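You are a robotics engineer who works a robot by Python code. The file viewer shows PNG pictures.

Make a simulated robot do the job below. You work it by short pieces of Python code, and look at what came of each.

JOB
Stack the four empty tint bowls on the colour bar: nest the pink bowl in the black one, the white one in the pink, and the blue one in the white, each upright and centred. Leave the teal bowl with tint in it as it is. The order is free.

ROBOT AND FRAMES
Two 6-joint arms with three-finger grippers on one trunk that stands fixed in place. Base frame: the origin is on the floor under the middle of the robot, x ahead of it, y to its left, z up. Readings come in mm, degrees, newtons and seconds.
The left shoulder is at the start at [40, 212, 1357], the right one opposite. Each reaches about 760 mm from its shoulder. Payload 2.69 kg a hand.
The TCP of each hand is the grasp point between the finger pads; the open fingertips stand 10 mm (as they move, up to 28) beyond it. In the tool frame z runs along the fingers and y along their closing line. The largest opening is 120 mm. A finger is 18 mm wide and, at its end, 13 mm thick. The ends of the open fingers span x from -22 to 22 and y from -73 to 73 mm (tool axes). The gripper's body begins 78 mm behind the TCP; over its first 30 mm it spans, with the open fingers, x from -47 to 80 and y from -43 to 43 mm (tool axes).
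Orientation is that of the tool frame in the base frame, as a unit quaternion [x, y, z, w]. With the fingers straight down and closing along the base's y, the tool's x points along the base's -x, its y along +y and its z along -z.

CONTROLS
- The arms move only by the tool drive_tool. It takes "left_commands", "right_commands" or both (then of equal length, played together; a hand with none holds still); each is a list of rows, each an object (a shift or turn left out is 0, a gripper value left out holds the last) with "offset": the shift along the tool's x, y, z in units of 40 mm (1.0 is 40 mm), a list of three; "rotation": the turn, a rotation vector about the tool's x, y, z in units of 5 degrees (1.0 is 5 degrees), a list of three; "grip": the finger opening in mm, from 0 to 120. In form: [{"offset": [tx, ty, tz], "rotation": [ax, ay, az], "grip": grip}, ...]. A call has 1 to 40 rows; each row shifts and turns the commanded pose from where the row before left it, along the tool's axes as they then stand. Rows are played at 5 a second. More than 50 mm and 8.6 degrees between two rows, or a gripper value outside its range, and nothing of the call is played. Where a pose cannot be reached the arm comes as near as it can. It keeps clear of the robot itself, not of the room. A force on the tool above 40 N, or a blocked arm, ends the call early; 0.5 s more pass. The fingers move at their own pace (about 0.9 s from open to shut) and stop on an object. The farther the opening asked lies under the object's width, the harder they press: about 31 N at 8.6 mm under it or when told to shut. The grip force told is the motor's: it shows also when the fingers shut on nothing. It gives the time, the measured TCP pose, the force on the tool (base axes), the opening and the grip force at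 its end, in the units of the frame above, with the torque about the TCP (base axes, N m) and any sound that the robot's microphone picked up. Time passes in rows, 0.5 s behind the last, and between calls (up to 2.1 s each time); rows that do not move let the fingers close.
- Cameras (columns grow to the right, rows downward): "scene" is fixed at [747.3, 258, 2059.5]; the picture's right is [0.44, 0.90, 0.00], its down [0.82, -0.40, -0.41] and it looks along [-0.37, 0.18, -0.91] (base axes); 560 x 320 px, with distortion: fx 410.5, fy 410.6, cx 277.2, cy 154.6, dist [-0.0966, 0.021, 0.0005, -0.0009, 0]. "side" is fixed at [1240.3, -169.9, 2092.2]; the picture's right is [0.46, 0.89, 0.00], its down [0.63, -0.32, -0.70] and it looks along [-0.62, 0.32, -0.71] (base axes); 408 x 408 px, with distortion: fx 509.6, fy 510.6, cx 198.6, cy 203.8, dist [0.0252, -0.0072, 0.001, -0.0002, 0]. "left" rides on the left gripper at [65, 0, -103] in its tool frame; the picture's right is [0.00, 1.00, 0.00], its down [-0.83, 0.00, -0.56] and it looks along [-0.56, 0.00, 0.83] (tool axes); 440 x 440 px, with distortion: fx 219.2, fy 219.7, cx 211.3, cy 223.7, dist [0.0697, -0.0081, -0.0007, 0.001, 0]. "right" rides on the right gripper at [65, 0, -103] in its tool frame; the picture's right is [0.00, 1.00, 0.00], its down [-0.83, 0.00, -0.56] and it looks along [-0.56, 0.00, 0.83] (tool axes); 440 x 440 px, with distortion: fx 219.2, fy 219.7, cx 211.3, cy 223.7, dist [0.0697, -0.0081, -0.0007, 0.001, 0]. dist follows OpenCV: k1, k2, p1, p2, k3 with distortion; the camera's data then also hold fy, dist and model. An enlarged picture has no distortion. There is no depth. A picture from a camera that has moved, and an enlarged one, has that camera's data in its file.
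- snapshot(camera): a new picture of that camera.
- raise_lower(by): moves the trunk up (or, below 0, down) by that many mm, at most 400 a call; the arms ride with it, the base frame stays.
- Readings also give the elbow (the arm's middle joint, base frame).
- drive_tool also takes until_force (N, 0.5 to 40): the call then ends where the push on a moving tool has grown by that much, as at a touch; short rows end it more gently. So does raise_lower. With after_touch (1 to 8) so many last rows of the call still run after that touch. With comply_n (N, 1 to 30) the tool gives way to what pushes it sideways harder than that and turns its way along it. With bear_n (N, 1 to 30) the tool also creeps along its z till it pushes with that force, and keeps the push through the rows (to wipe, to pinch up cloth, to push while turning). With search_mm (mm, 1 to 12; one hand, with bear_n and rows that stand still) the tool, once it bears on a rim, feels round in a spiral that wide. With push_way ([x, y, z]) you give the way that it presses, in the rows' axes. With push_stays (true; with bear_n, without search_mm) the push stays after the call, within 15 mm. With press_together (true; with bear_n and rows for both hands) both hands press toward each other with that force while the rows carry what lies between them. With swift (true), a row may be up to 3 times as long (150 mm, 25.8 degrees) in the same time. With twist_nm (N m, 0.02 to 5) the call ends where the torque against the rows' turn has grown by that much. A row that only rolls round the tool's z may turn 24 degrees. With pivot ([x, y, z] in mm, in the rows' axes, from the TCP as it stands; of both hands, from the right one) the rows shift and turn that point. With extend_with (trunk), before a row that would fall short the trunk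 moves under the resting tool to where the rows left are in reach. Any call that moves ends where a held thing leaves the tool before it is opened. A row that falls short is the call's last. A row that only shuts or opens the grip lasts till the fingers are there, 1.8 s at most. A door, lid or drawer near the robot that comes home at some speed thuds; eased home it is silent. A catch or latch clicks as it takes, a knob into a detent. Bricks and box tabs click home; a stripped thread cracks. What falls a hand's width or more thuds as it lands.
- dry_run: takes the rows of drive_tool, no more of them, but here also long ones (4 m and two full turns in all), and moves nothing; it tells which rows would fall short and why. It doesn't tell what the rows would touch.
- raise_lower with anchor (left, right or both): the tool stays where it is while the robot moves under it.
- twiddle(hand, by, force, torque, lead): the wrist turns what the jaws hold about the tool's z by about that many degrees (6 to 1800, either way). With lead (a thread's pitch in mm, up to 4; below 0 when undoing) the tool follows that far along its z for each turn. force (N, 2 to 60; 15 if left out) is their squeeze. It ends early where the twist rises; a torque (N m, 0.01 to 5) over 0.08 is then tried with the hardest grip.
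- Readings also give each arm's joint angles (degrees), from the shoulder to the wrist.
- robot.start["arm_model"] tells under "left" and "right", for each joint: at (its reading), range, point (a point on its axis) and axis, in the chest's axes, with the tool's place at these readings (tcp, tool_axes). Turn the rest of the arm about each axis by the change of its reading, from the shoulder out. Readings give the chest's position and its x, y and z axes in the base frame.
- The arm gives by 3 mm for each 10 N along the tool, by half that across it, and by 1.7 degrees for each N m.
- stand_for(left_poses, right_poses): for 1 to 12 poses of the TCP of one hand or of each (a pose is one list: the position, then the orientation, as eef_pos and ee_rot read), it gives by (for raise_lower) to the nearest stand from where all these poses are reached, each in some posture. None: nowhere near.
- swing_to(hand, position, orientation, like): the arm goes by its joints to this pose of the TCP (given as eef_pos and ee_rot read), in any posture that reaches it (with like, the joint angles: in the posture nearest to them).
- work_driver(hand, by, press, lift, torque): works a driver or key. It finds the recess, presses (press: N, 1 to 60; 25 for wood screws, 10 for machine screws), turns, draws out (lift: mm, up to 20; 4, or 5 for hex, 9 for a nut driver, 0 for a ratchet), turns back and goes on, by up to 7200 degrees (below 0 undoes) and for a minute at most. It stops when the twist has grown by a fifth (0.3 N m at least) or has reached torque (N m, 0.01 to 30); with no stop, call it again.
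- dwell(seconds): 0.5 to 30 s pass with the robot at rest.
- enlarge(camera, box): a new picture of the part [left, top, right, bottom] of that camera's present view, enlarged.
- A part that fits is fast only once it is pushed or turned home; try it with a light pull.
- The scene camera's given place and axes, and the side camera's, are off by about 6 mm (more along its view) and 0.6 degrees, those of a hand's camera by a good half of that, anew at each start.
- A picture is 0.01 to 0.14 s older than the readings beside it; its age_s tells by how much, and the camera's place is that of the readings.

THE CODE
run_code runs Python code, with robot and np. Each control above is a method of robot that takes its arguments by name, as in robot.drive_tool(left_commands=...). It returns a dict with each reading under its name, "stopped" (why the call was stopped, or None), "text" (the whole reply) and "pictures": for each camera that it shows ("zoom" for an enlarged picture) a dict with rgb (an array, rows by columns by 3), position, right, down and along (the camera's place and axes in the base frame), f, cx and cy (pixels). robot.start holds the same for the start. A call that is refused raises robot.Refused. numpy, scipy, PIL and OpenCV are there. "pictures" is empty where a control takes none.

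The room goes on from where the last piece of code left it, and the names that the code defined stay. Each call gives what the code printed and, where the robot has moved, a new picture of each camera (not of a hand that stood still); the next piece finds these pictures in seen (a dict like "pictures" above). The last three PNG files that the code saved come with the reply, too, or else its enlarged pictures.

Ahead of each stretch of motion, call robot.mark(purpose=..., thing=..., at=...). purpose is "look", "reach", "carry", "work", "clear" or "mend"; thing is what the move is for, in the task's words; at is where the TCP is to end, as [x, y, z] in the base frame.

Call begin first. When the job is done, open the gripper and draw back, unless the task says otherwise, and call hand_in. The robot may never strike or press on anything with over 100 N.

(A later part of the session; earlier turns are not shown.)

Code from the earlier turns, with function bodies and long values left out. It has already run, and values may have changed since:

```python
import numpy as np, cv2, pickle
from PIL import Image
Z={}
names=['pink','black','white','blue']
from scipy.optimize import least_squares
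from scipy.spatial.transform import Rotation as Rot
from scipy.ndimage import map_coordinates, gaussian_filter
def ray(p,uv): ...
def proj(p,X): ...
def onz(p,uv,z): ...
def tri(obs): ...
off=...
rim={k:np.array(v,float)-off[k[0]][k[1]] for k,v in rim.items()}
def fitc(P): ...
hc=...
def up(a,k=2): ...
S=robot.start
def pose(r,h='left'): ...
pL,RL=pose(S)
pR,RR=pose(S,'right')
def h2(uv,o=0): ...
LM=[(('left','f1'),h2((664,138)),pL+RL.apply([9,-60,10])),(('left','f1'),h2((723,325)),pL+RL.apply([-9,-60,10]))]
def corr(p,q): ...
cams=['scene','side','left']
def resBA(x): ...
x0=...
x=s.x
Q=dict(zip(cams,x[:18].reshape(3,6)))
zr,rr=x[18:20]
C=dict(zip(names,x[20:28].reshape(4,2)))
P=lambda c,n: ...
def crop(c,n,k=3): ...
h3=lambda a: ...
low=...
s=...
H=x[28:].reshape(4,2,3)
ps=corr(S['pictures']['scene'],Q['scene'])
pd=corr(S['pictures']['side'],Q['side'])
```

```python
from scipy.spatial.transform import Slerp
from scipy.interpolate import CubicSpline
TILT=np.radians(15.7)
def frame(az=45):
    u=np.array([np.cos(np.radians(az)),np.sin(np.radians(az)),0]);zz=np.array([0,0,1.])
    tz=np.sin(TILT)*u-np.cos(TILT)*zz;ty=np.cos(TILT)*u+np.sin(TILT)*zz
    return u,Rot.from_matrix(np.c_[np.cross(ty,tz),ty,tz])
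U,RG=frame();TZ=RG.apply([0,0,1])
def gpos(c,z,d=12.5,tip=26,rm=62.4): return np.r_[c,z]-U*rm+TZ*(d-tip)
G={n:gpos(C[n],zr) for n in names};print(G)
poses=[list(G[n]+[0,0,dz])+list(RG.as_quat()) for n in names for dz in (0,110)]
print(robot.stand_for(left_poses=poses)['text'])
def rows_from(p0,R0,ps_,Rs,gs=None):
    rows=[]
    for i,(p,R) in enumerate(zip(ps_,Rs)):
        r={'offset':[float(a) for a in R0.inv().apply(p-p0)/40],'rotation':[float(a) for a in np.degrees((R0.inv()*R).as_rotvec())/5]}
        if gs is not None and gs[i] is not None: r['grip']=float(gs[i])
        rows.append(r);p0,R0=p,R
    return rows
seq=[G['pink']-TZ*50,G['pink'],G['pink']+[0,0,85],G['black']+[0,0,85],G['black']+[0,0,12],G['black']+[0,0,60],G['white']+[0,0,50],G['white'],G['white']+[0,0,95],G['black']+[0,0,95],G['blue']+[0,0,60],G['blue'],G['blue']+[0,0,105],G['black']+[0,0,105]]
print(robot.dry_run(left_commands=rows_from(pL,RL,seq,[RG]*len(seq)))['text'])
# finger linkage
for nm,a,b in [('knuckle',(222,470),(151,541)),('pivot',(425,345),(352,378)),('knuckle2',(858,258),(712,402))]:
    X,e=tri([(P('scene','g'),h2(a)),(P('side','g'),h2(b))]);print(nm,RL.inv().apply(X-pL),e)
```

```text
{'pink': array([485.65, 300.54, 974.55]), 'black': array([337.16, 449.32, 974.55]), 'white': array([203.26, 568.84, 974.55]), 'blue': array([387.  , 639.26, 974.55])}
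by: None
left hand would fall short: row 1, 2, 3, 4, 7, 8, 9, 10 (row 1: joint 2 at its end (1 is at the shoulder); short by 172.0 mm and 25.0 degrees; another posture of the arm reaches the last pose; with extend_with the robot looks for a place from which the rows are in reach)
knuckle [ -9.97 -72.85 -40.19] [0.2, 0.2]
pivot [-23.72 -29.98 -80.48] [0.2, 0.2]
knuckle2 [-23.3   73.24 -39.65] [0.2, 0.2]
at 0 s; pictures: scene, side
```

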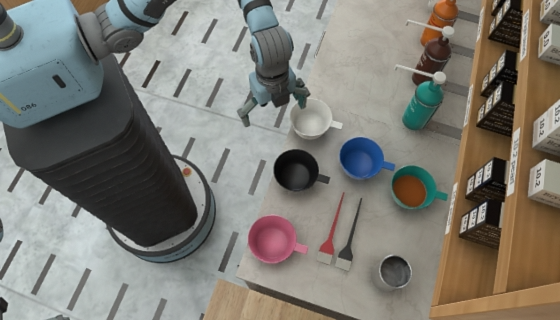

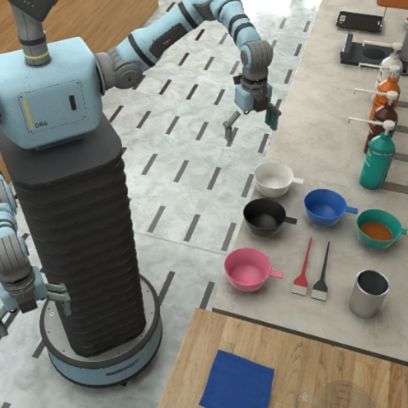

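```python
AM=S['arm_model']['left'];q0=np.array(AM['at']);PT=np.array(AM['point']);AX=np.array(AM['axis']);RNG=np.array(AM['range'])
CH=np.array(S['chest position'])+[0.2,-1.1,0.6]
IDX=[0,1,3,4,5,6]
def rod(a,t):
    K=np.array([[0,-a[2],a[1]],[a[2],0,-a[0]],[-a[1],a[0],0]]);return np.eye(3)+np.sin(t)*K+(1-np.cos(t))*K@K
def fk(q6,dz=0,full=False):
    R=np.eye(3);t=np.zeros(3);pts=[];axs=[]
    for qi,i in zip(q6,IDX):
        a=AX[i]/np.linalg.norm(AX[i]);pts.append(R@PT[i]+t+CH+[0,0,dz]);axs.append(R@a)
        Ri=rod(a,np.radians(qi-q0[i]));t=t+R@(PT[i]-Ri@PT[i]);R=R@Ri
    p=R@AM['tcp']+t+CH+[0,0,dz];M=R@np.array(AM['tool_axes']).T
    return (p,M,np.array(pts),np.array(axs)) if full else (p,M)
LO,HI=RNG[IDX].T
def ik(p,R,q,dz=0,lim=True):
    q=np.array(q,float);M0=R.as_matrix()
    for it in range(80):
        pp,M,pts,axs=fk(q,dz,True);e=np.r_[(p-pp)/300,Rot.from_matrix(M0@M.T).as_rotvec()]
        if np.linalg.norm(e)<1e-4:return q,True
        J=np.r_[np.cross(axs,pp-pts).T/300,axs.T];dq=np.degrees(J.T@np.linalg.solve(J@J.T+1e-4*np.eye(6),e))
        dq*=min(1,15/np.abs(dq).max());q=q+dq
        if lim:q=np.clip(q,LO,HI)
    return q,False
rng=np.random.default_rng(0)
def allik(p,R,dz=0,n=25):
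    out=[]
    for i in range(n):
        q,ok=ik(p,R,rng.uniform(LO,HI),dz)
        if ok and not any(np.abs(q-o).max()<2 for o in out):out.append(q)
    return out
np.set_printoptions(precision=1,suppress=True,linewidth=160)
print('start',allik(pL,RL))
for n in names:
    for h in (0,110):
        print(n,h,[(q,fk(q,0,True)[2][2]) for q in allik(G[n]+[0,0,h],RG)])
```

```text
start [array([ -9.5, 125.5,  96.5, 124.4, -76.6,   5.5])]
pink 0 [(array([  30.7,    7.5,   81.7,   -4. , -100.9,  -49.3]), array([ 212.4,  250.4, 1120.5]))]
pink 110 []
black 0 [(array([ -3.3,  51.6, 107.2,  38.7, -89.1, -32.3]), array([  57.4,  441.8, 1172.8])), (array([  -3.3,   51.6,  107.2, -141.3,   89.1,  147.7]), array([  57.3,  441.8, 1172.8])), (array([-64. , 128.4, 107.2,  48.9, -24.7,  34.8]), array([ 215.9,  441.6, 1411.2])), (array([ -64. ,  128.4,  107.2, -131.1,   24.7, -145.2]), array([ 215.9,  441.6, 1411.2]))]
black 110 [(array([-28.6, 109.7, 117.6,  73.8, -53.7,  -2.2]), array([ 111.6,  488. , 1429.6])), (array([   2.3,   70.4,  117.5, -121.4,   95.6,  159.2]), array([  71.6,  488.2, 1259. ]))]
white 0 []
white 110 []
blue 0 [(array([ 33.8,  51.1,  39.7,  38.1, -71.9, -81.4]), array([ 165.3,  440.3, 1218.7]))]
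blue 110 [(array([-57.8, 120.4,  57. , -38.1,  40.4, 103.3]), array([ 180.3,  464.8, 1411.9])), (array([ 35.6,  59.6,  57. ,  42.4, -90.2, -74.7]), array([ 149. ,  464.9, 1251.8])), (array([  35.6,   59.6,   57. , -137.6,   90.2,  105.3]), array([ 148.9,  464.9, 1251.8])), (array([-57.8, 120.4,  57. , 141.9, -40.4, -76.7]), array([ 180.4,  464.7, 1411.9]))]
at 0 s; pictures: none, as the robot has not moved
```

```python
import time
def frame(az=45,flip=False):
    u=np.array([np.cos(np.radians(az)),np.sin(np.radians(az)),0]);zz=np.array([0,0,1.])
    tz=np.sin(TILT)*u-np.cos(TILT)*zz;ty=np.cos(TILT)*u+np.sin(TILT)*zz
    if flip: ty=-ty
    return u,Rot.from_matrix(np.c_[np.cross(ty,tz),ty,tz])
def gpose(c,z,az,flip=False,d=12.5,tip=26,rm=62.4):
    u,R=frame(az,flip);return np.r_[c,z]-u*rm+R.apply([0,0,1])*(d-tip),R
def smin(q):
    pp,M,pts,axs=fk(q,0,True);J=np.r_[np.cross(axs,pp-pts).T/300,axs.T];return np.linalg.svd(J)[1][-1]
lift={'pink':78,'white':88,'blue':98}
def evalp(n,az,dz,seed,az2=None):
    a,R=gpose(C[n],zr,az);b,R2=gpose(C['black'],zr,az if az2 is None else az2);h=np.array([0,0,lift[n]])
    Rm=Slerp([0,1],Rot.concatenate([R,R2]))(0.5)
    q=seed;qs=[]
    for p,r in [(b+[0,0,10],R2),(b+h,R2),((a+b)/2+h,Rm),(a+h,R),(a,R)]:
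        q,ok=ik(p,r,q,dz)
        if not ok:return None
        qs.append(q)
    qs=np.array(qs);return min((qs-LO).min(),(HI-qs).min()),min(smin(q) for q in qs),qs
t=time.time()
sA=np.array([10,45,90,35,-90,-40.]);sB=np.array([-40,120,90,60,-40,10.])
for dz in (14,0,-100,-200,-280):
  for bn,seed in (('A',sA),('B',sB)):
    for n in ['pink','white','blue']:
        o=[]
        for az in range(-180,180,20):
            r=evalp(n,az,dz,seed+[0,0,0,0,0,np.clip((az-45+180)%360-180,-120,150)])
            if r:o.append(f'{az}:{r[0]:.0f}/{r[1]:.2f}{"a" if r[2][:,1].max()<90 else "b" if r[2][:,1].min()>90 else "x"}')
        print(dz,bn,n,' '.join(o))
print(time.time()-t)
```

```text
14 A pink -40:13/0.10a 40:1/0.13a
14 A white 
14 A blue 40:28/0.10a 60:3/0.10a
14 B pink 
14 B white 
14 B blue 
0 A pink -40:10/0.08a
0 A white 
0 A blue 40:27/0.08a 60:2/0.12a
0 B pink 
0 B white 
0 B blue 
-100 A pink 
-100 A white 
-100 A blue 
-100 B pink 
-100 B white 
-100 B blue 60:2/0.12b
-200 A pink 
-200 A white 
-200 A blue 
-200 B pink 
-200 B white 
-200 B blue 40:23/0.01b 60:14/0.13b 80:3/0.09b
-280 A pink 
-280 A white 
-280 A blue 
-280 B pink 
-280 B white 
-280 B blue 
10.075436115264893
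at 0 s; pictures: none, as the robot has not moved
```

```python
def wrap(a):return (a+180)%360-180
def sols(p,R,dz=0):
    out=[]
    for seed in ([10,45,90,35,-90,-40],[30,15,70,0,-80,60],[-40,120,90,60,-40,10],[-50,140,70,120,-70,0]):
        q,ok=ik(p,R,seed,dz,lim=False)
        if not ok:continue
        q=wrap(q)
        if q[4]>0:q=wrap(np.r_[q[:3],q[3]+180,-q[4],q[5]+180])
        if not any(np.abs(wrap(q-o)).max()<2 for o in out):out.append(q)
    return out
np.set_printoptions(precision=0,suppress=True,linewidth=200)
for n in names:
    print(n)
    for az in range(-180,180,20):
        o=[]
        for h in (0,lift.get(n,95)):
            a,R=gpose(C[n],zr+h,az)
            ss=[q for q in sols(a,R) if q[1]<90 and q[1]>-30 and q[2]>0]
            o.append(str(ss[0])+f' {smin(ss[0]):.2f}' if ss else '-')
        print('  ',az,*o)
```

```text
pink
   -180 - -
   -160 - -
   -140 - -
   -120 - -
   -100 - -
   -80 - -
   -60 [  50.   29.   37.   34.  -89. -173.] 0.13 [  51.   32.   52.   36. -103. -166.] 0.19
   -40 [  35.   31.   64.   38.  -92. -142.] 0.25 [  39.   34.   74.   41. -105. -136.] 0.27
   -20 [  27.   29.   79.   34.  -93. -115.] 0.32 [  33.   33.   87.   38. -106. -109.] 0.32
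   0 [ 24.  24.  87.  24. -96. -91.] 0.37 [  31.   27.   95.   28. -110.  -87.] 0.34
   20 [ 25.  16.  89.  11. -99. -72.] 0.39 [  32.   18.   97.   14. -114.  -71.] 0.36
   40 [  29.    9.   84.   -1. -101.  -54.] 0.38 [  36.   10.   92.   -1. -116.  -55.] 0.39
   60 [  36.    4.   73.  -10. -100.  -35.] 0.32 [  42.    4.   82.  -11. -115.  -38.] 0.36
   80 [ 46.   1.  54. -14. -97. -13.] 0.22 [  50.    2.   65.  -15. -111.  -17.] 0.28
   100 - [  63.    1.   37.  -15. -102.    6.] 0.13
   120 - -
   140 - -
   160 - -
black
   -180 - -
   -160 - -
   -140 - -
   -120 - -
   -100 - -
   -80 - [  52.   54.   34.   44. -106.  151.] 0.09
   -60 [ 26.  55.  46.  63. -89. 175.] 0.13 [  26.   64.   60.   72.  -99. -174.] 0.14
   -40 [   3.   64.   68.   78.  -75. -152.] 0.17 [ -10.   85.   79.  101.  -70. -145.] 0.03
   -20 [ -16.   73.   85.   82.  -59. -118.] 0.13 -
   0 [-24.  77.  97.  71. -52. -81.] 0.10 -
   20 [-17.  68. 105.  55. -66. -53.] 0.15 -
   40 [ -6.  55. 107.  42. -85. -36.] 0.22 [ -5.  76. 117.  61. -85. -24.] 0.08
   60 [   5.   42.  105.   29. -100.  -23.] 0.28 [  13.   52.  114.   43. -113.  -16.] 0.20
   80 [  15.   33.   97.   18. -108.  -12.] 0.31 [  24.   39.  106.   26. -125.   -9.] 0.24
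   100 [  24.   28.   84.   10. -110.    1.] 0.32 [  33.   32.   94.   14. -128.    1.] 0.28
   120 [  35.   25.   68.    6. -109.   16.] 0.27 [  41.   28.   78.    7. -126.   14.] 0.29
   140 [  47.   25.   45.    3. -103.   31.] 0.16 [  51.   28.   59.    3. -121.   28.] 0.23
   160 - [  64.   28.   33.    1. -111.   43.] 0.10
white
   -180 - [  58.   51.   26.   13. -105.   44.] 0.06
   -160 - -
   -140 - -
   -120 - -
   -100 - -
   -80 - -
   -60 - -
   -40 [ -8.  73.  34. 104. -74. 168.] 0.06 -
   -20 - -
   0 - -
   20 - -
   40 - -
   60 - -
   80 - -
   100 [-15.  70.  95.  53. -81.  18.] 0.14 -
   120 [  4.  58.  83.  43. -96.  24.] 0.21 [   3.   72.   93.   58. -102.   30.] 0.12
   140 [  19.   51.   67.   34. -101.   30.] 0.21 [  22.   60.   77.   43. -114.   34.] 0.18
   160 [ 35.  48.  43.  25. -99.  36.] 0.13 [  37.   54.   57.   29. -115.   39.] 0.16
blue
   -180 - -
   -160 - -
   -140 - -
   -120 - -
   -100 - -
   -80 - -
   -60 - -
   -40 - -
   -20 - -
   0 - -
   20 - [  39.   62.   42.   49.  -84. -111.] 0.11
   40 [ 34.  52.  38.  41. -71. -88.] 0.12 [ 34.  60.  55.  45. -87. -81.] 0.15
   60 [ 38.  47.  38.  28. -74. -64.] 0.12 [ 40.  54.  55.  32. -92. -60.] 0.17
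   80 - [ 52.  46.  43.  15. -92. -44.] 0.14
   100 - -
   120 - -
   140 - -
   160 - -
at 0 s; pictures: none, as the robot has not moved
```

```python
from math import comb
def bez(ctrl,n=200):
    ctrl=np.array(ctrl,float);k=len(ctrl)-1;t=np.linspace(0,1,n)[:,None]
    return sum(comb(k,i)*t**i*(1-t)**(k-i)*ctrl[i] for i in range(k+1))
def ease(n):
    t=np.arange(1,n+1)/n;return 0.75*(3*t*t-2*t**3)+0.25*t
def sample(curve,n):
    L=np.r_[0,np.cumsum(np.linalg.norm(np.diff(curve,axis=0),axis=1))];s=ease(n)
    return np.c_[[np.interp(s*L[-1],L,curve[:,i]) for i in range(3)]].T,s
def sstep(s,a,b):
    t=np.clip((s-a)/(b-a),0,1);return 3*t*t-2*t**3
def carry_path(c0,c1,az0,az1,h,hend,n,rise=1.0,**kw):
    a=np.r_[c0,zr];b=np.r_[c1,zr]
    cv=bez([a,a+[0,0,h*rise],a*.6+b*.4+[0,0,h+8],b+[0,0,h+4]+(a-b)*.15,b+[0,0,hend]])
    cs,s=sample(cv,n);az=az0+(az1-az0)*sstep(s,.15,1)
    return cs,[gpose(c[:2],c[2],z,**kw) for c,z in zip(cs,az)]
def show(poses,q,extra=None):
    for i,(p,R) in enumerate(poses):
        q,ok=ik(p,R,q,lim=False);print(p,q,ok,round(smin(q),2),'' if extra is None else extra[i])
    return q
g,R=gpose(C['pink'],zr,45);pre=g+[0,0,62]
qp,ok=ik(pre,R,[33,8,85,-3,-106,-50]);print(qp,ok)
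for t in np.linspace(0,1,11):
    p,M,pts,_=fk(q0[IDX]*(1-t)+qp*t,0,True);print(p,pts[2],np.degrees(np.arccos(-M[2,2])).round())
for n,a0,a1,h,he in [('pink',45,45,76,70),('white',118,58,86,79),('blue',52,52,95,88)]:
    print(n);cs,ps_=carry_path(C[n],C['black'],a0,a1,h,he,12)
    show(ps_,[q for q in sols(*ps_[0]) if q[1]<90 and q[2]>0][0],[(round(np.linalg.norm(c[:2]-C['black'])),round(c[2]-zr)) for c in cs])
```

```text
[  35.    8.   89.   -4. -113.  -51.] True
[ 333.  451. 1260.] [  96.  450. 1520.] 0.0
[ 327.  489. 1232.] [  78.  480. 1472.] 3.0
[ 327.  516. 1197.] [  68.  499. 1417.] 5.0
[ 333.  531. 1158.] [  68.  505. 1360.] 8.0
[ 346.  533. 1119.] [  76.  499. 1303.] 10.0
[ 364.  522. 1082.] [  93.  482. 1250.] 12.0
[ 388.  498. 1051.] [ 117.  453. 1205.] 13.0
[ 415.  462. 1029.] [ 145.  414. 1169.] 14.0
[ 442.  416. 1019.] [ 176.  366. 1145.] 15.0
[ 467.  361. 1021.] [ 206.  312. 1134.] 15.0
[ 486.  301. 1037.] [ 231.  254. 1136.] 16.0
pink
[485. 301. 983.] [  31.    8.   83.   -4. -103.  -50.] True 0.37 (210, 9)
[483. 303. 999.] [  32.    8.   86.   -3. -106.  -50.] True 0.38 (206, 24)
[ 476.  310. 1016.] [  32.   10.   90.   -2. -110.  -50.] True 0.39 (196, 42)
[ 463.  324. 1032.] [  31.   13.   95.    2. -114.  -50.] True 0.37 (177, 58)
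[ 445.  341. 1043.] [  29.   18.  100.    7. -117.  -48.] True 0.34 (152, 68)
[ 425.  361. 1049.] [  26.   24.  105.   14. -119.  -45.] True 0.3 (125, 74)
[ 405.  381. 1052.] [  22.   31.  108.   23. -118.  -41.] True 0.27 (96, 77)
[ 386.  400. 1052.] [  18.   39.  111.   31. -115.  -37.] True 0.25 (69, 78)
[ 369.  418. 1051.] [  13.   47.  113.   38. -110.  -32.] True 0.22 (44, 77)
[ 354.  432. 1049.] [   8.   54.  114.   44. -104.  -29.] True 0.2 (24, 75)
[ 343.  443. 1047.] [  3.  60. 115.  49. -98. -26.] True 0.17 (9, 72)
[ 337.  449. 1045.] [ -1.  64. 115.  51. -94. -24.] True 0.15 (0, 70)
white
[281. 557. 983.] [  2.  60.  86.  46. -96.  24.] True 0.2 (179, 8)
[283. 556. 997.] [  2.  62.  88.  48. -98.  25.] True 0.19 (177, 22)
[ 287.  552. 1015.] [   3.   63.   90.   49. -100.   26.] True 0.18 (171, 40)
[ 293.  541. 1033.] [   4.   64.   94.   50. -103.   25.] True 0.17 (159, 59)
[ 300.  525. 1048.] [   5.   65.   99.   51. -105.   22.] True 0.16 (138, 73)
[ 306.  506. 1056.] [   4.   66.  105.   52. -105.   17.] True 0.15 (114, 82)
[ 311.  489. 1061.] [   2.   67.  110.   53. -103.   10.] True 0.14 (88, 86)
[ 318.  475. 1062.] [   1.   67.  113.   53. -101.    2.] True 0.13 (63, 88)
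[ 326.  463. 1061.] [   3.   64.  115.   51. -102.   -6.] True 0.14 (41, 87)
[ 335.  453. 1059.] [   5.   60.  115.   48. -104.  -12.] True 0.16 (22, 84)
[ 343.  445. 1056.] [   8.   56.  114.   45. -107.  -16.] True 0.19 (8, 82)
[ 349.  440. 1054.] [  10.   53.  113.   42. -109.  -18.] True 0.2 (0, 79)
blue
[393. 634. 984.] [ 34.  50.  43.  34. -75. -72.] True 0.14 (196, 9)
[392. 632. 999.] [ 33.  52.  48.  36. -78. -70.] True 0.16 (194, 24)
[ 391.  626. 1019.] [ 31.  54.  55.  38. -83. -66.] True 0.17 (188, 44)
[ 387.  612. 1039.] [ 27.  56.  64.  41. -87. -61.] True 0.19 (174, 64)
[ 382.  591. 1055.] [ 22.  59.  74.  46. -91. -53.] True 0.2 (152, 80)
[ 375.  565. 1065.] [ 17.  62.  84.  49. -93. -45.] True 0.19 (125, 90)
[ 368.  537. 1069.] [ 13.  64.  93.  52. -94. -38.] True 0.18 (97, 95)
[ 361.  511. 1071.] [ 10.  65. 100.  53. -96. -31.] True 0.17 (69, 96)
[ 355.  487. 1070.] [  8.  64. 106.  52. -98. -26.] True 0.16 (45, 96)
[ 349.  467. 1068.] [   7.   62.  111.   51. -101.  -23.] True 0.16 (24, 93)
[ 345.  452. 1065.] [   7.   60.  114.   50. -103.  -20.] True 0.17 (9, 91)
[ 343.  444. 1063.] [   7.   59.  115.   48. -104.  -20.] True 0.17 (0, 88)
at 0 s; pictures: none, as the robot has not moved
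```

```python
def untilt(R,deg): # toward vertical, about the tool's x
    a=R*Rot.from_rotvec([np.radians(deg),0,0]);b=R*Rot.from_rotvec([-np.radians(deg),0,0])
    return a if a.apply([0,0,1])[2]<b.apply([0,0,1])[2] else b
np.set_printoptions(precision=1,suppress=True,linewidth=200)
g,R=gpose(C['pink'],zr,45);pre=g+[0,0,78]-U*6;Rp=untilt(R,4)
qp,ok=ik(pre,Rp,[33,8,85,-3,-106,-50]);print(qp,ok)
assert ok
robot.mark(purpose='reach',thing='pink bowl',at=[float(a) for a in g])
r=robot.swing_to(hand='left',position=[float(a) for a in pre],orientation=[float(a) for a in Rp.as_quat()],like=[float(a) for a in np.insert(qp,2,0)])
print(pre,Rp.as_quat().round(4).tolist());print(r['text'])
```

```text
[  38.6    9.2   88.2   -0.3 -115.   -50.4] False
Traceback (most recent call last):
  File "code13", line 8, in <module>
    assert ok
           ^^
AssertionError
at 0 s; pictures: none, as the robot has not moved
```

```python
for h in (60,66,72,78):
    for ut in (0,4,8):
        pre=g+[0,0,h];Rp=untilt(R,ut);qp,ok=ik(pre,Rp,[33,8,85,-3,-106,-50],lim=False)
        lo=min(min((fk(q0[IDX]*(1-t)+qp*t)[0]+fk(q0[IDX]*(1-t)+qp*t)[1]@np.array([x_,y_,10]))[2] for x_ in(-22,22) for y_ in(-73,73)) for t in np.linspace(0,1,21))
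        print(h,ut,qp,round(lo))
```

```text
60 0 [  35.3    8.2   88.8   -3.8 -112.4  -50.9] 988
60 4 [  37.6    9.6   85.1    0.2 -114.   -50.2] 993
60 8 [  40.    10.9   80.9    3.9 -115.2  -49.7] 999
66 0 [  35.9    8.2   89.4   -3.8 -113.5  -51. ] 993
66 4 [  38.2    9.7   85.6    0.2 -115.1  -50.3] 998
66 8 [  40.5   11.    81.4    4.  -116.3  -49.8] 1003
72 0 [  36.5    8.3   89.9   -3.8 -114.6  -51.2] 997
72 4 [  38.7    9.7   86.1    0.2 -116.2  -50.4] 1003
72 8 [  41.    11.    81.9    4.  -117.3  -49.8] 1008
78 0 [  37.1    8.4   90.3   -3.9 -115.6  -51.4] 1002
78 4 [  39.3    9.8   86.5    0.2 -117.2  -50.5] 1008
78 8 [  41.6   11.1   82.3    4.  -118.4  -49.9] 1013
at 0 s; pictures: none, as the robot has not moved
```

```python
def summ(n,a0,a1,h,he,dz):
    cs,ps_=carry_path(C[n],C['black'],a0,a1,h,he,12)
    ss=[q for q in sols(*ps_[0],dz) if q[1]<90 and q[2]>0]
    if not ss:return '   -   '
    q=ss[0];qs=[]
    for p,R in ps_:
        q,ok=ik(p,R,q,dz,lim=False)
        if not ok:return '   -   '
        qs.append(q)
    return f'{min(q[4] for q in qs):.0f}/{min(smin(q) for q in qs):.2f}'
for dz in (0,13):
  print('dz',dz)
  for n,A0,A1,h,he in [('pink',(0,15,25,35,45),(35,40,45,50),73,69),('white',(100,110,120,130),(50,60,70,80),83,78),('blue',(45,55),(45,50,55),92,87)]:
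    print(n,A1)
    for a0 in A0: print('  ',a0,[summ(n,a0,a1,h,he,dz) for a1 in A1])
```

```text
dz 0
pink (35, 40, 45, 50)
   0 ['-106/0.08', '-106/0.12', '-108/0.15', '-110/0.18']
   15 ['-110/0.08', '-111/0.12', '-112/0.15', '-113/0.18']
   25 ['-113/0.08', '-114/0.12', '-114/0.15', '-115/0.18']
   35 ['-115/0.08', '-116/0.12', '-117/0.15', '-117/0.18']
   45 ['-117/0.08', '-118/0.12', '-118/0.15', '-119/0.18']
white (50, 60, 70, 80)
   100 ['   -   ', '-111/0.03', '-117/0.05', '-122/0.06']
   110 ['-101/0.06', '-111/0.13', '-117/0.14', '-122/0.14']
   120 ['-105/0.09', '-111/0.15', '-117/0.18', '-122/0.18']
   130 ['-111/0.11', '-112/0.16', '-117/0.19', '-122/0.20']
blue (45, 50, 55)
   45 ['-95/0.12', '-102/0.14', '-107/0.14']
   55 ['-95/0.13', '-102/0.14', '-107/0.14']
dz 13
pink (35, 40, 45, 50)
   0 ['-103/0.11', '-104/0.14', '-106/0.17', '-108/0.19']
   15 ['-108/0.11', '-109/0.14', '-109/0.17', '-111/0.19']
   25 ['-111/0.11', '-111/0.14', '-112/0.17', '-113/0.19']
   35 ['-113/0.11', '-114/0.14', '-114/0.17', '-115/0.19']
   45 ['-115/0.11', '-115/0.14', '-116/0.17', '-116/0.19']
white (50, 60, 70, 80)
   100 ['-100/0.03', '-109/0.08', '-115/0.09', '-119/0.10']
   110 ['-100/0.09', '-109/0.14', '-115/0.15', '-119/0.16']
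   120 ['-104/0.11', '-109/0.16', '-115/0.19', '-119/0.19']
   130 ['-109/0.13', '-110/0.17', '-115/0.20', '-119/0.21']
blue (45, 50, 55)
   45 ['-94/0.12', '-100/0.12', '-106/0.12']
   55 ['-94/0.13', '-100/0.13', '-106/0.13']
at 0 s; pictures: none, as the robot has not moved
```

```python
AZ={'pink':(18,44),'white':(113,60),'blue':(50,53)}
g,R=gpose(C['pink'],zr,18);pre=g+[0,0,72]
qp,ok=ik(pre,R,[33,8,85,-3,-106,-50]);print(qp,ok)
lo=min(min((fk(q0[IDX]*(1-t)+qp*t)[0]+fk(q0[IDX]*(1-t)+qp*t)[1]@np.array([x_,y_,10]))[2] for x_ in(-22,22) for y_ in(-73,73)) for t in np.linspace(0,1,21));print(lo)
assert ok and lo>990
fl=lambda v:[float(a) for a in v]
robot.mark(purpose='reach',thing='pink bowl',at=fl(g))
r=robot.swing_to(hand='left',position=fl(pre),orientation=fl(R.as_quat()),like=fl(np.insert(qp,2,0)))
print(pre,R.as_quat().round(4).tolist());print(r['text'])
```

```text
[  31.2   19.2   96.7   14.8 -112.7  -72.2] True
1010.5694173297604
[ 469.5  326.8 1046.5] [0.5823, 0.8014, 0.1105, 0.0803]
clock: 3.0
left_eef_pos: [469.9, 326.3, 1045.3]
left_ee_rot: [0.582, 0.802, 0.112, 0.08]
left_force: [0.7, -0.3, -1.6]
left_torque: [0.01, -0.01, -0.01]
left_gripper_width: 120.2
left_grasp_force: 0.1
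left_joint angles: [31.2, 19.0, 0.0, 96.5, 14.4, -112.5, -72.3]
left_elbow: [205.4, 305.8, 1133.2]
right_eef_pos: [552.0, -212.5, 1137.1]
right_ee_rot: [0.001, 1.0, 0.0, -0.002]
right_force: [0.6, 0.0, -0.2]
right_torque: [-0.02, -0.01, -0.01]
right_gripper_width: 119.8
right_grasp_force: 0.1
right_joint angles: [69.6, 0.0, 0.0, 45.5, 0.0, -115.2, 0.0]
right_elbow: [328.0, -213.4, 1282.6]
trunk travel left (down, up): [-483.0, 14.0]
chest position: [0.1, 1.2, 1355.4]
chest axes: [[1.0, 0.0, -0.0002], [0.0, 1.0, -0.0001], [0.0002, 0.0001, 1.0]]
at 3 s; pictures: scene, left, side
```

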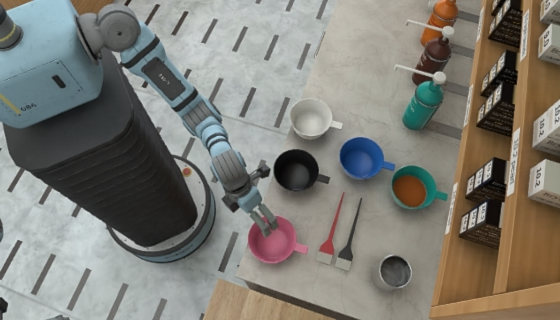

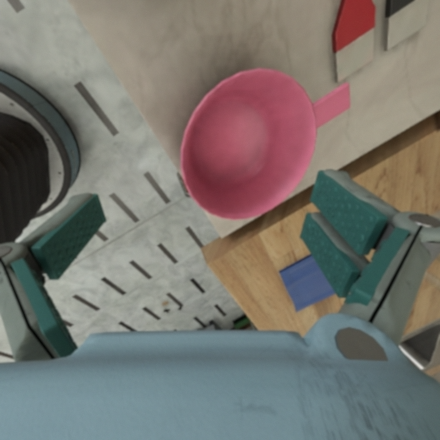

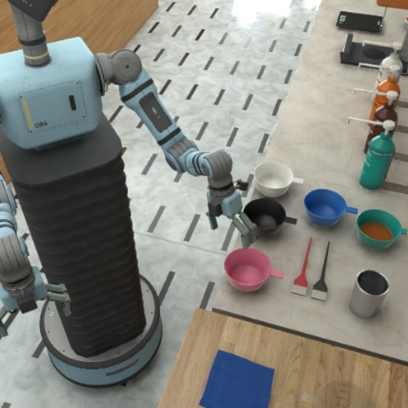

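```python
QT=np.r_[RL.inv().apply(Q['left'][:3]),RL.inv().apply(Q['left'][3:])]
def hand(p,r):
    _,R=pose(r);return corr(p,np.r_[R.apply(QT[:3]),R.apply(QT[3:])])
def circ(c,z,rad,n=72):
    t=np.linspace(0,2*np.pi,n,endpoint=False);return np.c_[c[0]+rad*np.cos(t),c[1]+rad*np.sin(t),np.full(n,z)]
def overlay(p,Xs,fn,k=2):
    a=up(p['rgb'],k).copy()
    for X in Xs:
        for uv in proj(p,X): cv2.circle(a,tuple(int(round(v)) for v in np.clip((uv+.5)*k-.5,-1e4,1e4)),1,(255,255,0),-1)
    if fn: Image.fromarray(a).save(fn)
    return a
zl=hand(robot.enlarge(camera='left',box=[170,50,356,236])['pictures']['zoom'],r)
overlay(zl,[circ(C['pink'],zr,65.6),H[0]],'a.png')
p1,R1=pose(r)
tips=p1+R1.apply([[22,61,10],[4,61,10],[-4,61,10],[-22,61,10],[9,-61,10],[-9,-61,10]])
zs=corr(robot.enlarge(camera='side',box=[195,175,275,255])['pictures']['zoom'],Q['side']);overlay(zs,[tips],'b.png')
zc=corr(robot.enlarge(camera='scene',box=[205,180,317,244])['pictures']['zoom'],Q['scene']);_=overlay(zc,[tips],'c.png')
```

```text
at 3 s; pictures: a.png, b.png, c.png
```

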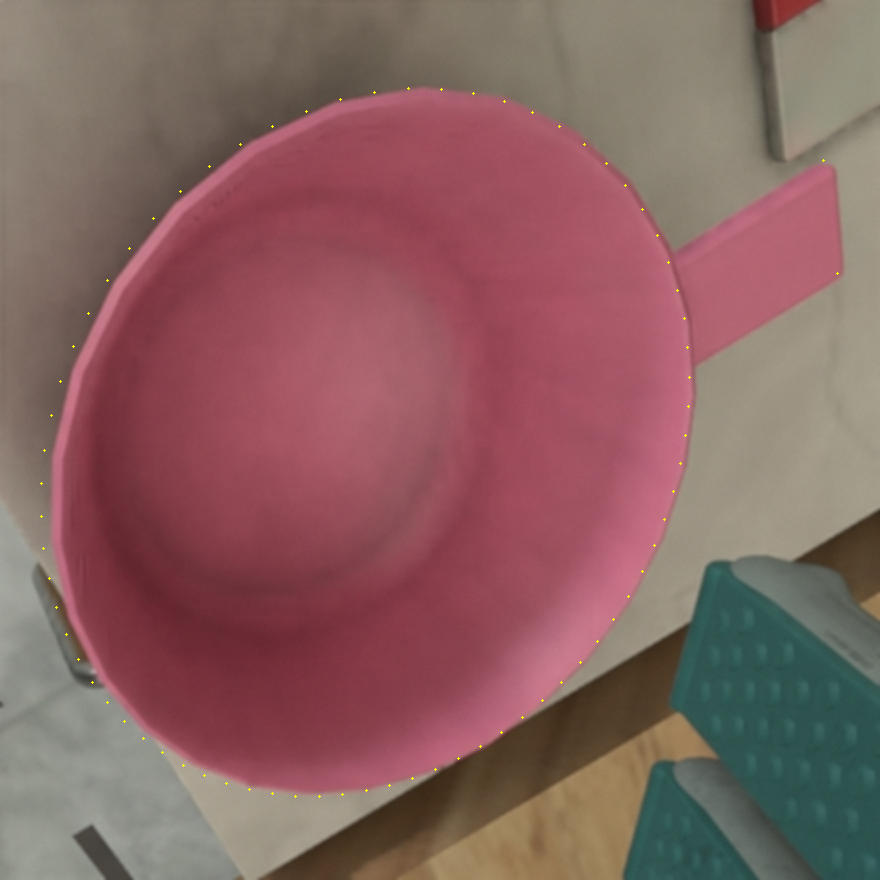

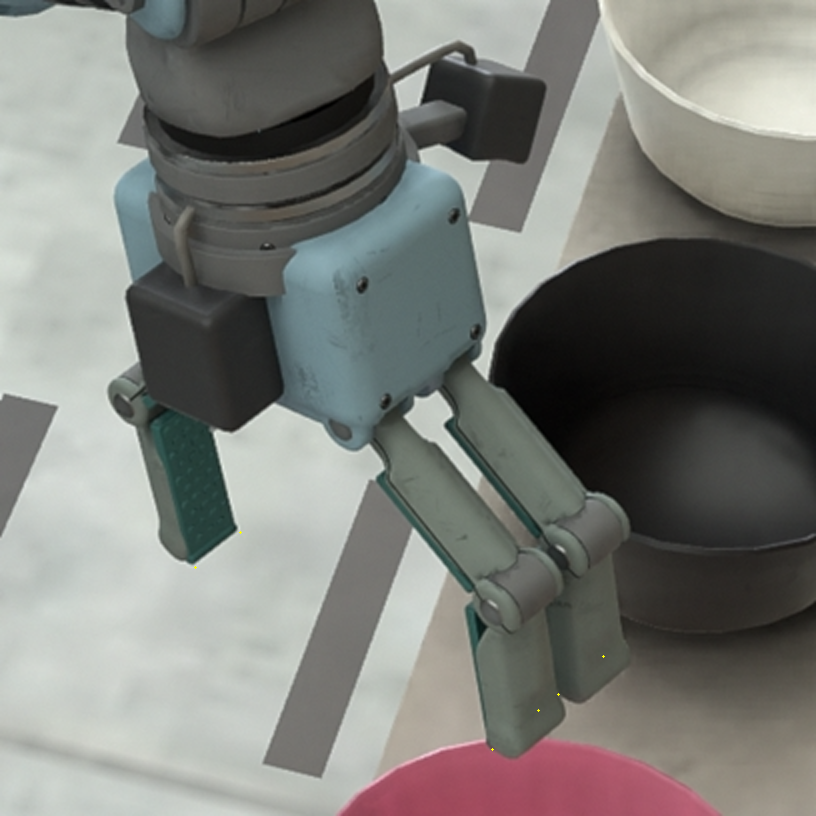

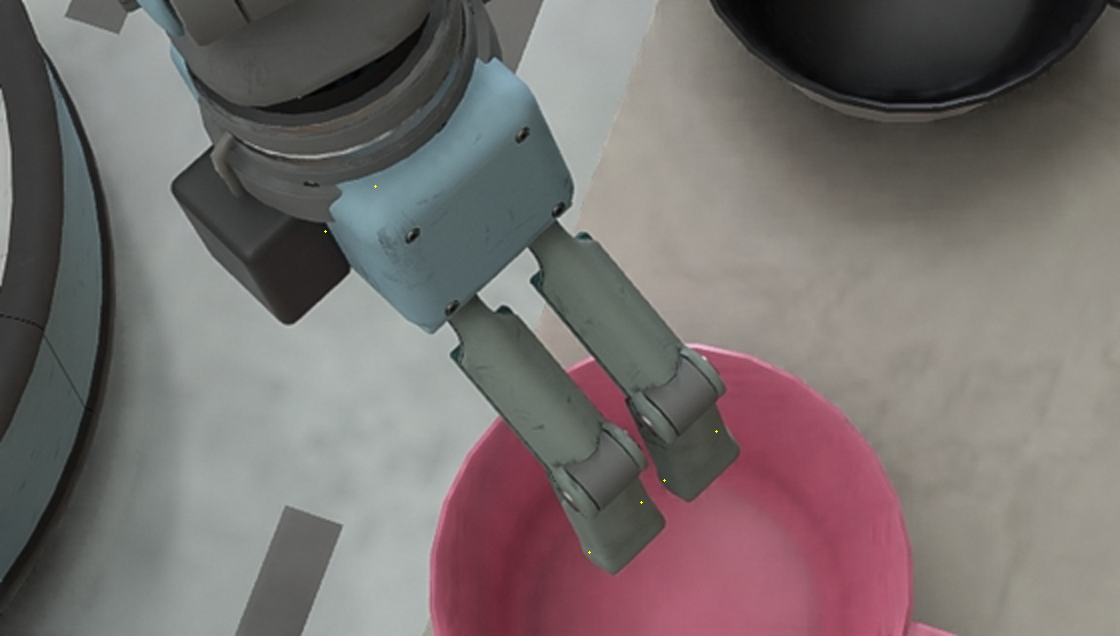

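```python
def edgefit(p,c,z,rad=65.6,win=14,fixz=False,skip=(),thr=4):
    lab=cv2.cvtColor(p['rgb'],cv2.COLOR_RGB2LAB).astype(float);lab=gaussian_filter(lab,(0.8,0.8,0))
    X=circ(c,z,rad,120);A=proj(p,X);B=proj(p,circ(c,z,rad+1,120));T=np.roll(A,-1,0)-np.roll(A,1,0);N=np.c_[T[:,1],-T[:,0]];N/=np.linalg.norm(N,axis=1,keepdims=True);N*=np.sign(((B-A)*N).sum(1))[:,None]
    s=np.arange(-win,win,.25);pts=[]
    for i,(a,nn) in enumerate(zip(A,N)):
        if any(abs(wrap(i*3-m))<w for m,w in skip):continue
        q=a+s[:,None]*nn
        if q.min()<1 or q[:,0].max()>lab.shape[1]-2 or q[:,1].max()>lab.shape[0]-2:continue
        v=np.stack([map_coordinates(lab[...,k],[q[:,1],q[:,0]],order=1) for k in range(3)],1)
        gr=np.linalg.norm(np.gradient(v,axis=0),axis=1)*4
        if gr.max()>thr:pts.append(q[gr.argmax()])
    pts=np.array(pts)
    f=lambda q:np.linalg.norm(onz(p,pts,z if fixz else q[2])[:,:2]-q[:2],axis=1)-(q[2] if fixz else rad)
    o=least_squares(f,np.r_[c,rad if fixz else z],loss='cauchy',f_scale=.4)
    return o.x,len(pts),round(float(np.median(np.abs(o.fun))),2)
np.set_printoptions(precision=2,suppress=True,linewidth=200)
print(edgefit(zl,C['pink'],zr,skip=[(45,14)]),edgefit(zl,C['pink'],zr,fixz=True,skip=[(45,14)]))
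print(edgefit(P('left','black'),C['black'],zr,fixz=True,skip=[(45,14)]),edgefit(P('scene','pink'),C['pink'],zr,fixz=True,skip=[(45,14)]),edgefit(P('left','white'),C['white'],zr,fixz=True,skip=[(45,14)]))
```

```text
(array([534.21, 347.77, 960.91]), 111, 0.21) (array([533.84, 347.88,  65.37]), 111, 0.21)
(array([383.88, 495.64,  65.43]), 111, 0.12) (array([532.56, 346.67,  65.1 ]), 111, 0.34) (array([249.79, 615.32,  65.44]), 84, 0.23)
at 3 s; pictures: none, as the robot has not moved
```

```python
C['pink']=np.array([533.8,347.8]);zr=961.3
def brief(r):
    print({k:r[k] for k in r if k.startswith('left') or k in('stopped','clock','chest position')})
    for l in r['text'].split('\n'):
        if not l.startswith(('left_','right_','chest','trunk t','clock')):print(l)
g,R=gpose(C['pink'],zr,18,tip=26.4)
p1,R1=pose(r);n=7;s=ease(n)
ps_=[p1+(g-p1)*t for t in s];Rs=list(Slerp([0,1],Rot.concatenate([R1,R]))(np.clip(s,0,1)))
rows=rows_from(p1,R1,ps_,Rs,[28]*n)+[{'grip':0}]
print(robot.dry_run(left_commands=rows)['text'])
robot.mark(purpose='reach',thing='pink bowl',at=fl(g))
r=robot.drive_tool(left_commands=rows);print(g);brief(r)
zl=hand(robot.enlarge(camera='left',box=[160,90,420,350])['pictures']['zoom'],r)
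overlay(zl,[circ(C['pink'],zr,65.5)],'a.png')
zs=corr(robot.enlarge(camera='side',box=[205,220,290,305])['pictures']['zoom'],Q['side']);_=overlay(zs,[circ(C['pink'],zr,65.5)],'b.png')
```

```text
every row is in reach
[470.88 327.36 974.68]
{'stopped': None, 'clock': 5.5, 'left_eef_pos': [470.9, 327.5, 974.9], 'left_ee_rot': [0.582, 0.802, 0.11, 0.077], 'left_force': [0.3, -0.2, 1.0], 'left_torque': [0.03, 0.01, 0.02], 'left_gripper_width': 8.3, 'left_grasp_force': 30.6, 'left_joint angles': [25.5, 17.1, 0.0, 88.0, 12.0, -98.8, -73.9], 'left_elbow': [183.6, 300.4, 1115.9], "left joints allow a turn about the tool's z of": [90.0, -240.0], 'chest position': [0.2, 1.2, 1355.4]}
left joints allow a turn about the tool's z of: [90.0, -240.0]
at 6 s; pictures: scene, left, side, a.png, b.png
```

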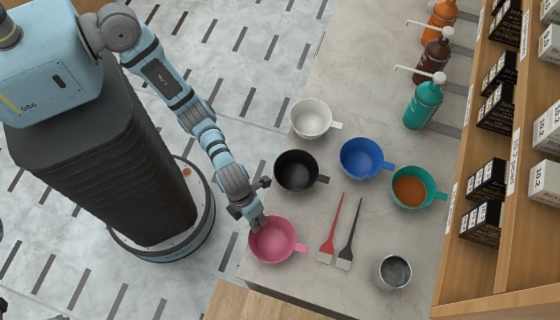

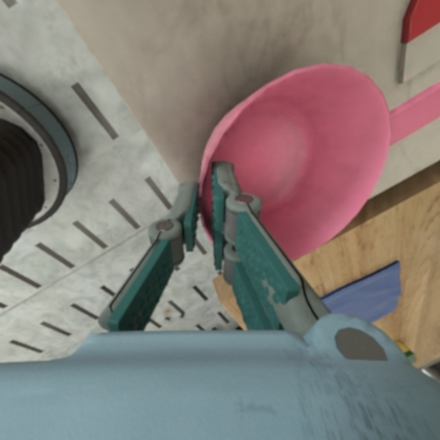

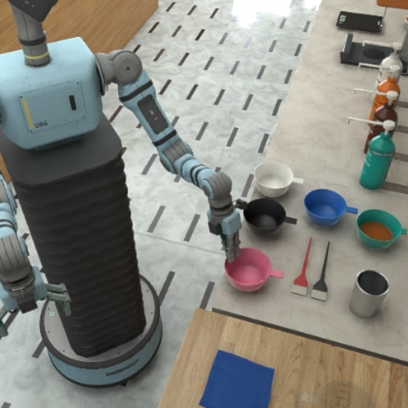

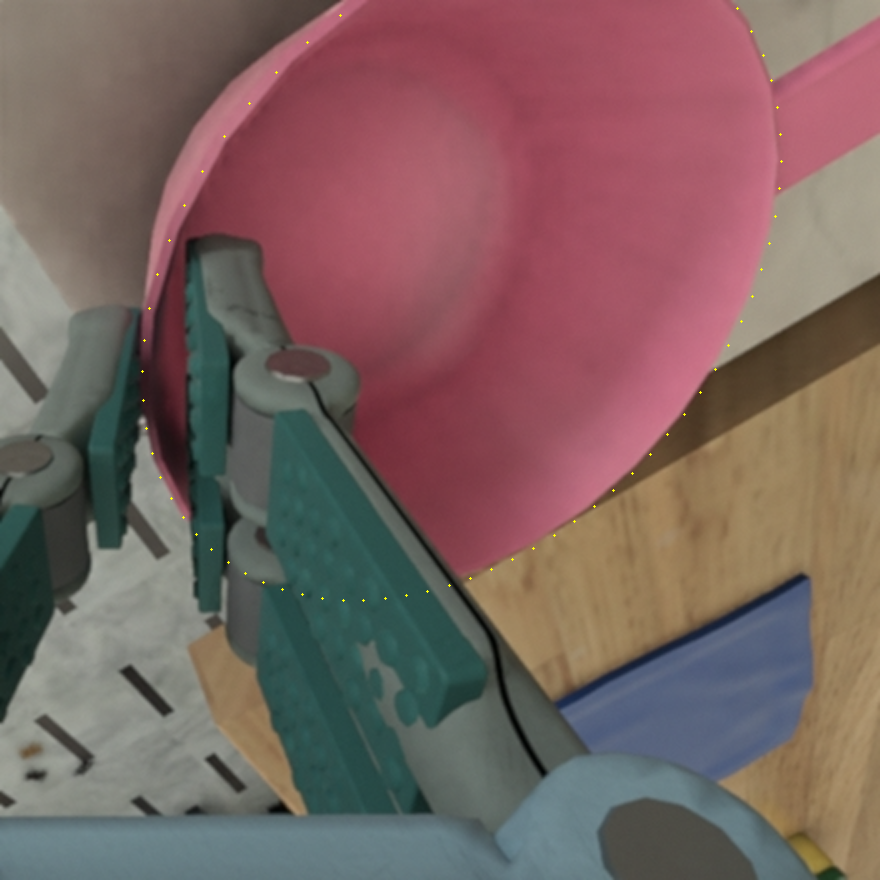

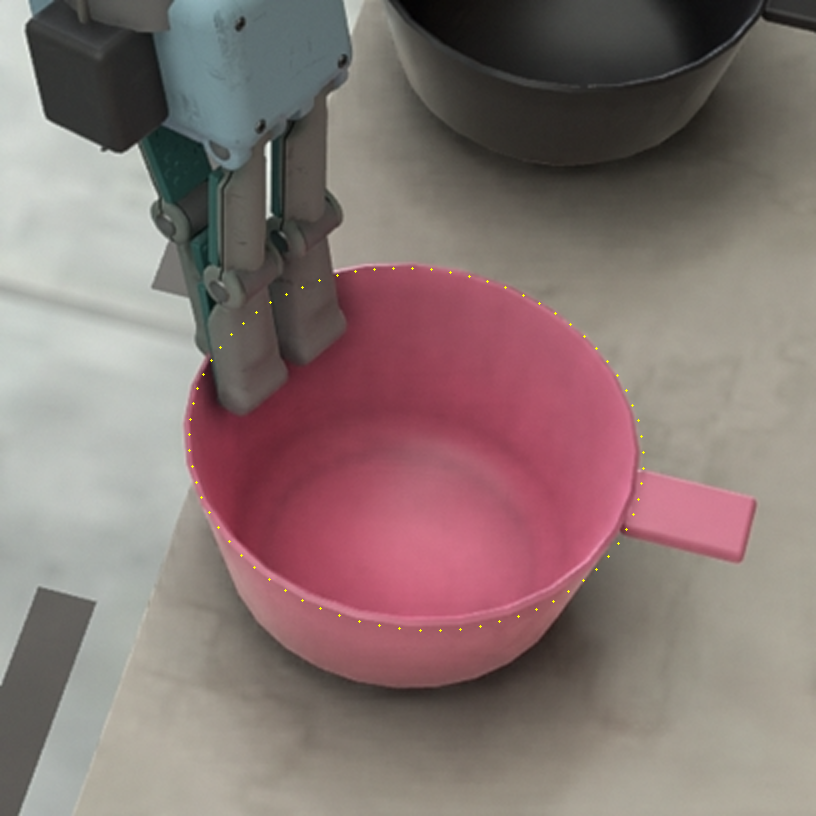

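```python
C['black']=np.array([384.8,496.2])
cs,pp=carry_path(C['pink'],C['black'],18,44,73,69,13,tip=26.4)
p1,R1=pose(r)
rows=rows_from(p1,R1,[a for a,b in pp],[b for a,b in pp])
t=robot.dry_run(left_commands=rows)['text'];print(t)
assert t.startswith('every')
robot.mark(purpose='carry',thing='pink bowl',at=fl(gpose(C['black'],zr+14,44,tip=26.4)[0]))
r=robot.drive_tool(left_commands=rows);print(pp[-1][0]);brief(r)
def views(r,Xs):
    global zl,zs,zc
    zl=hand(robot.enlarge(camera='left',box=[165,40,415,290])['pictures']['zoom'],r);overlay(zl,Xs,'a.png')
    zs=corr(robot.enlarge(camera='side',box=[222,165,312,255])['pictures']['zoom'],Q['side']);overlay(zs,Xs,'b.png')
    zc=corr(robot.enlarge(camera='scene',box=[238,128,364,200])['pictures']['zoom'],Q['scene']);overlay(zc,Xs,'c.png')
views(r,[circ(C['black'],zr,65.5),circ(C['black'],zr+69,65.5)])
```

```text
every row is in reach
[ 337.21  450.24 1043.68]
{'stopped': None, 'clock': 8.5, 'left_eef_pos': [336.6, 451.4, 1043.1], 'left_ee_rot': [0.389, 0.911, 0.123, 0.055], 'left_force': [-0.2, 0.6, 0.1], 'left_torque': [-0.04, 0.03, 0.0], 'left_gripper_width': 8.3, 'left_grasp_force': 31.4, 'left_joint angles': [-2.0, 65.1, 0.0, 114.6, 52.3, -91.6, -25.0], 'left_elbow': [62.7, 478.3, 1234.2], "left joints allow a turn about the tool's z of": [140.0, -190.0], 'chest position': [-0.2, 1.5, 1355.4]}
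left joints allow a turn about the tool's z of: [140.0, -190.0]
at 9 s; pictures: scene, left, side, a.png, b.png, c.png
```

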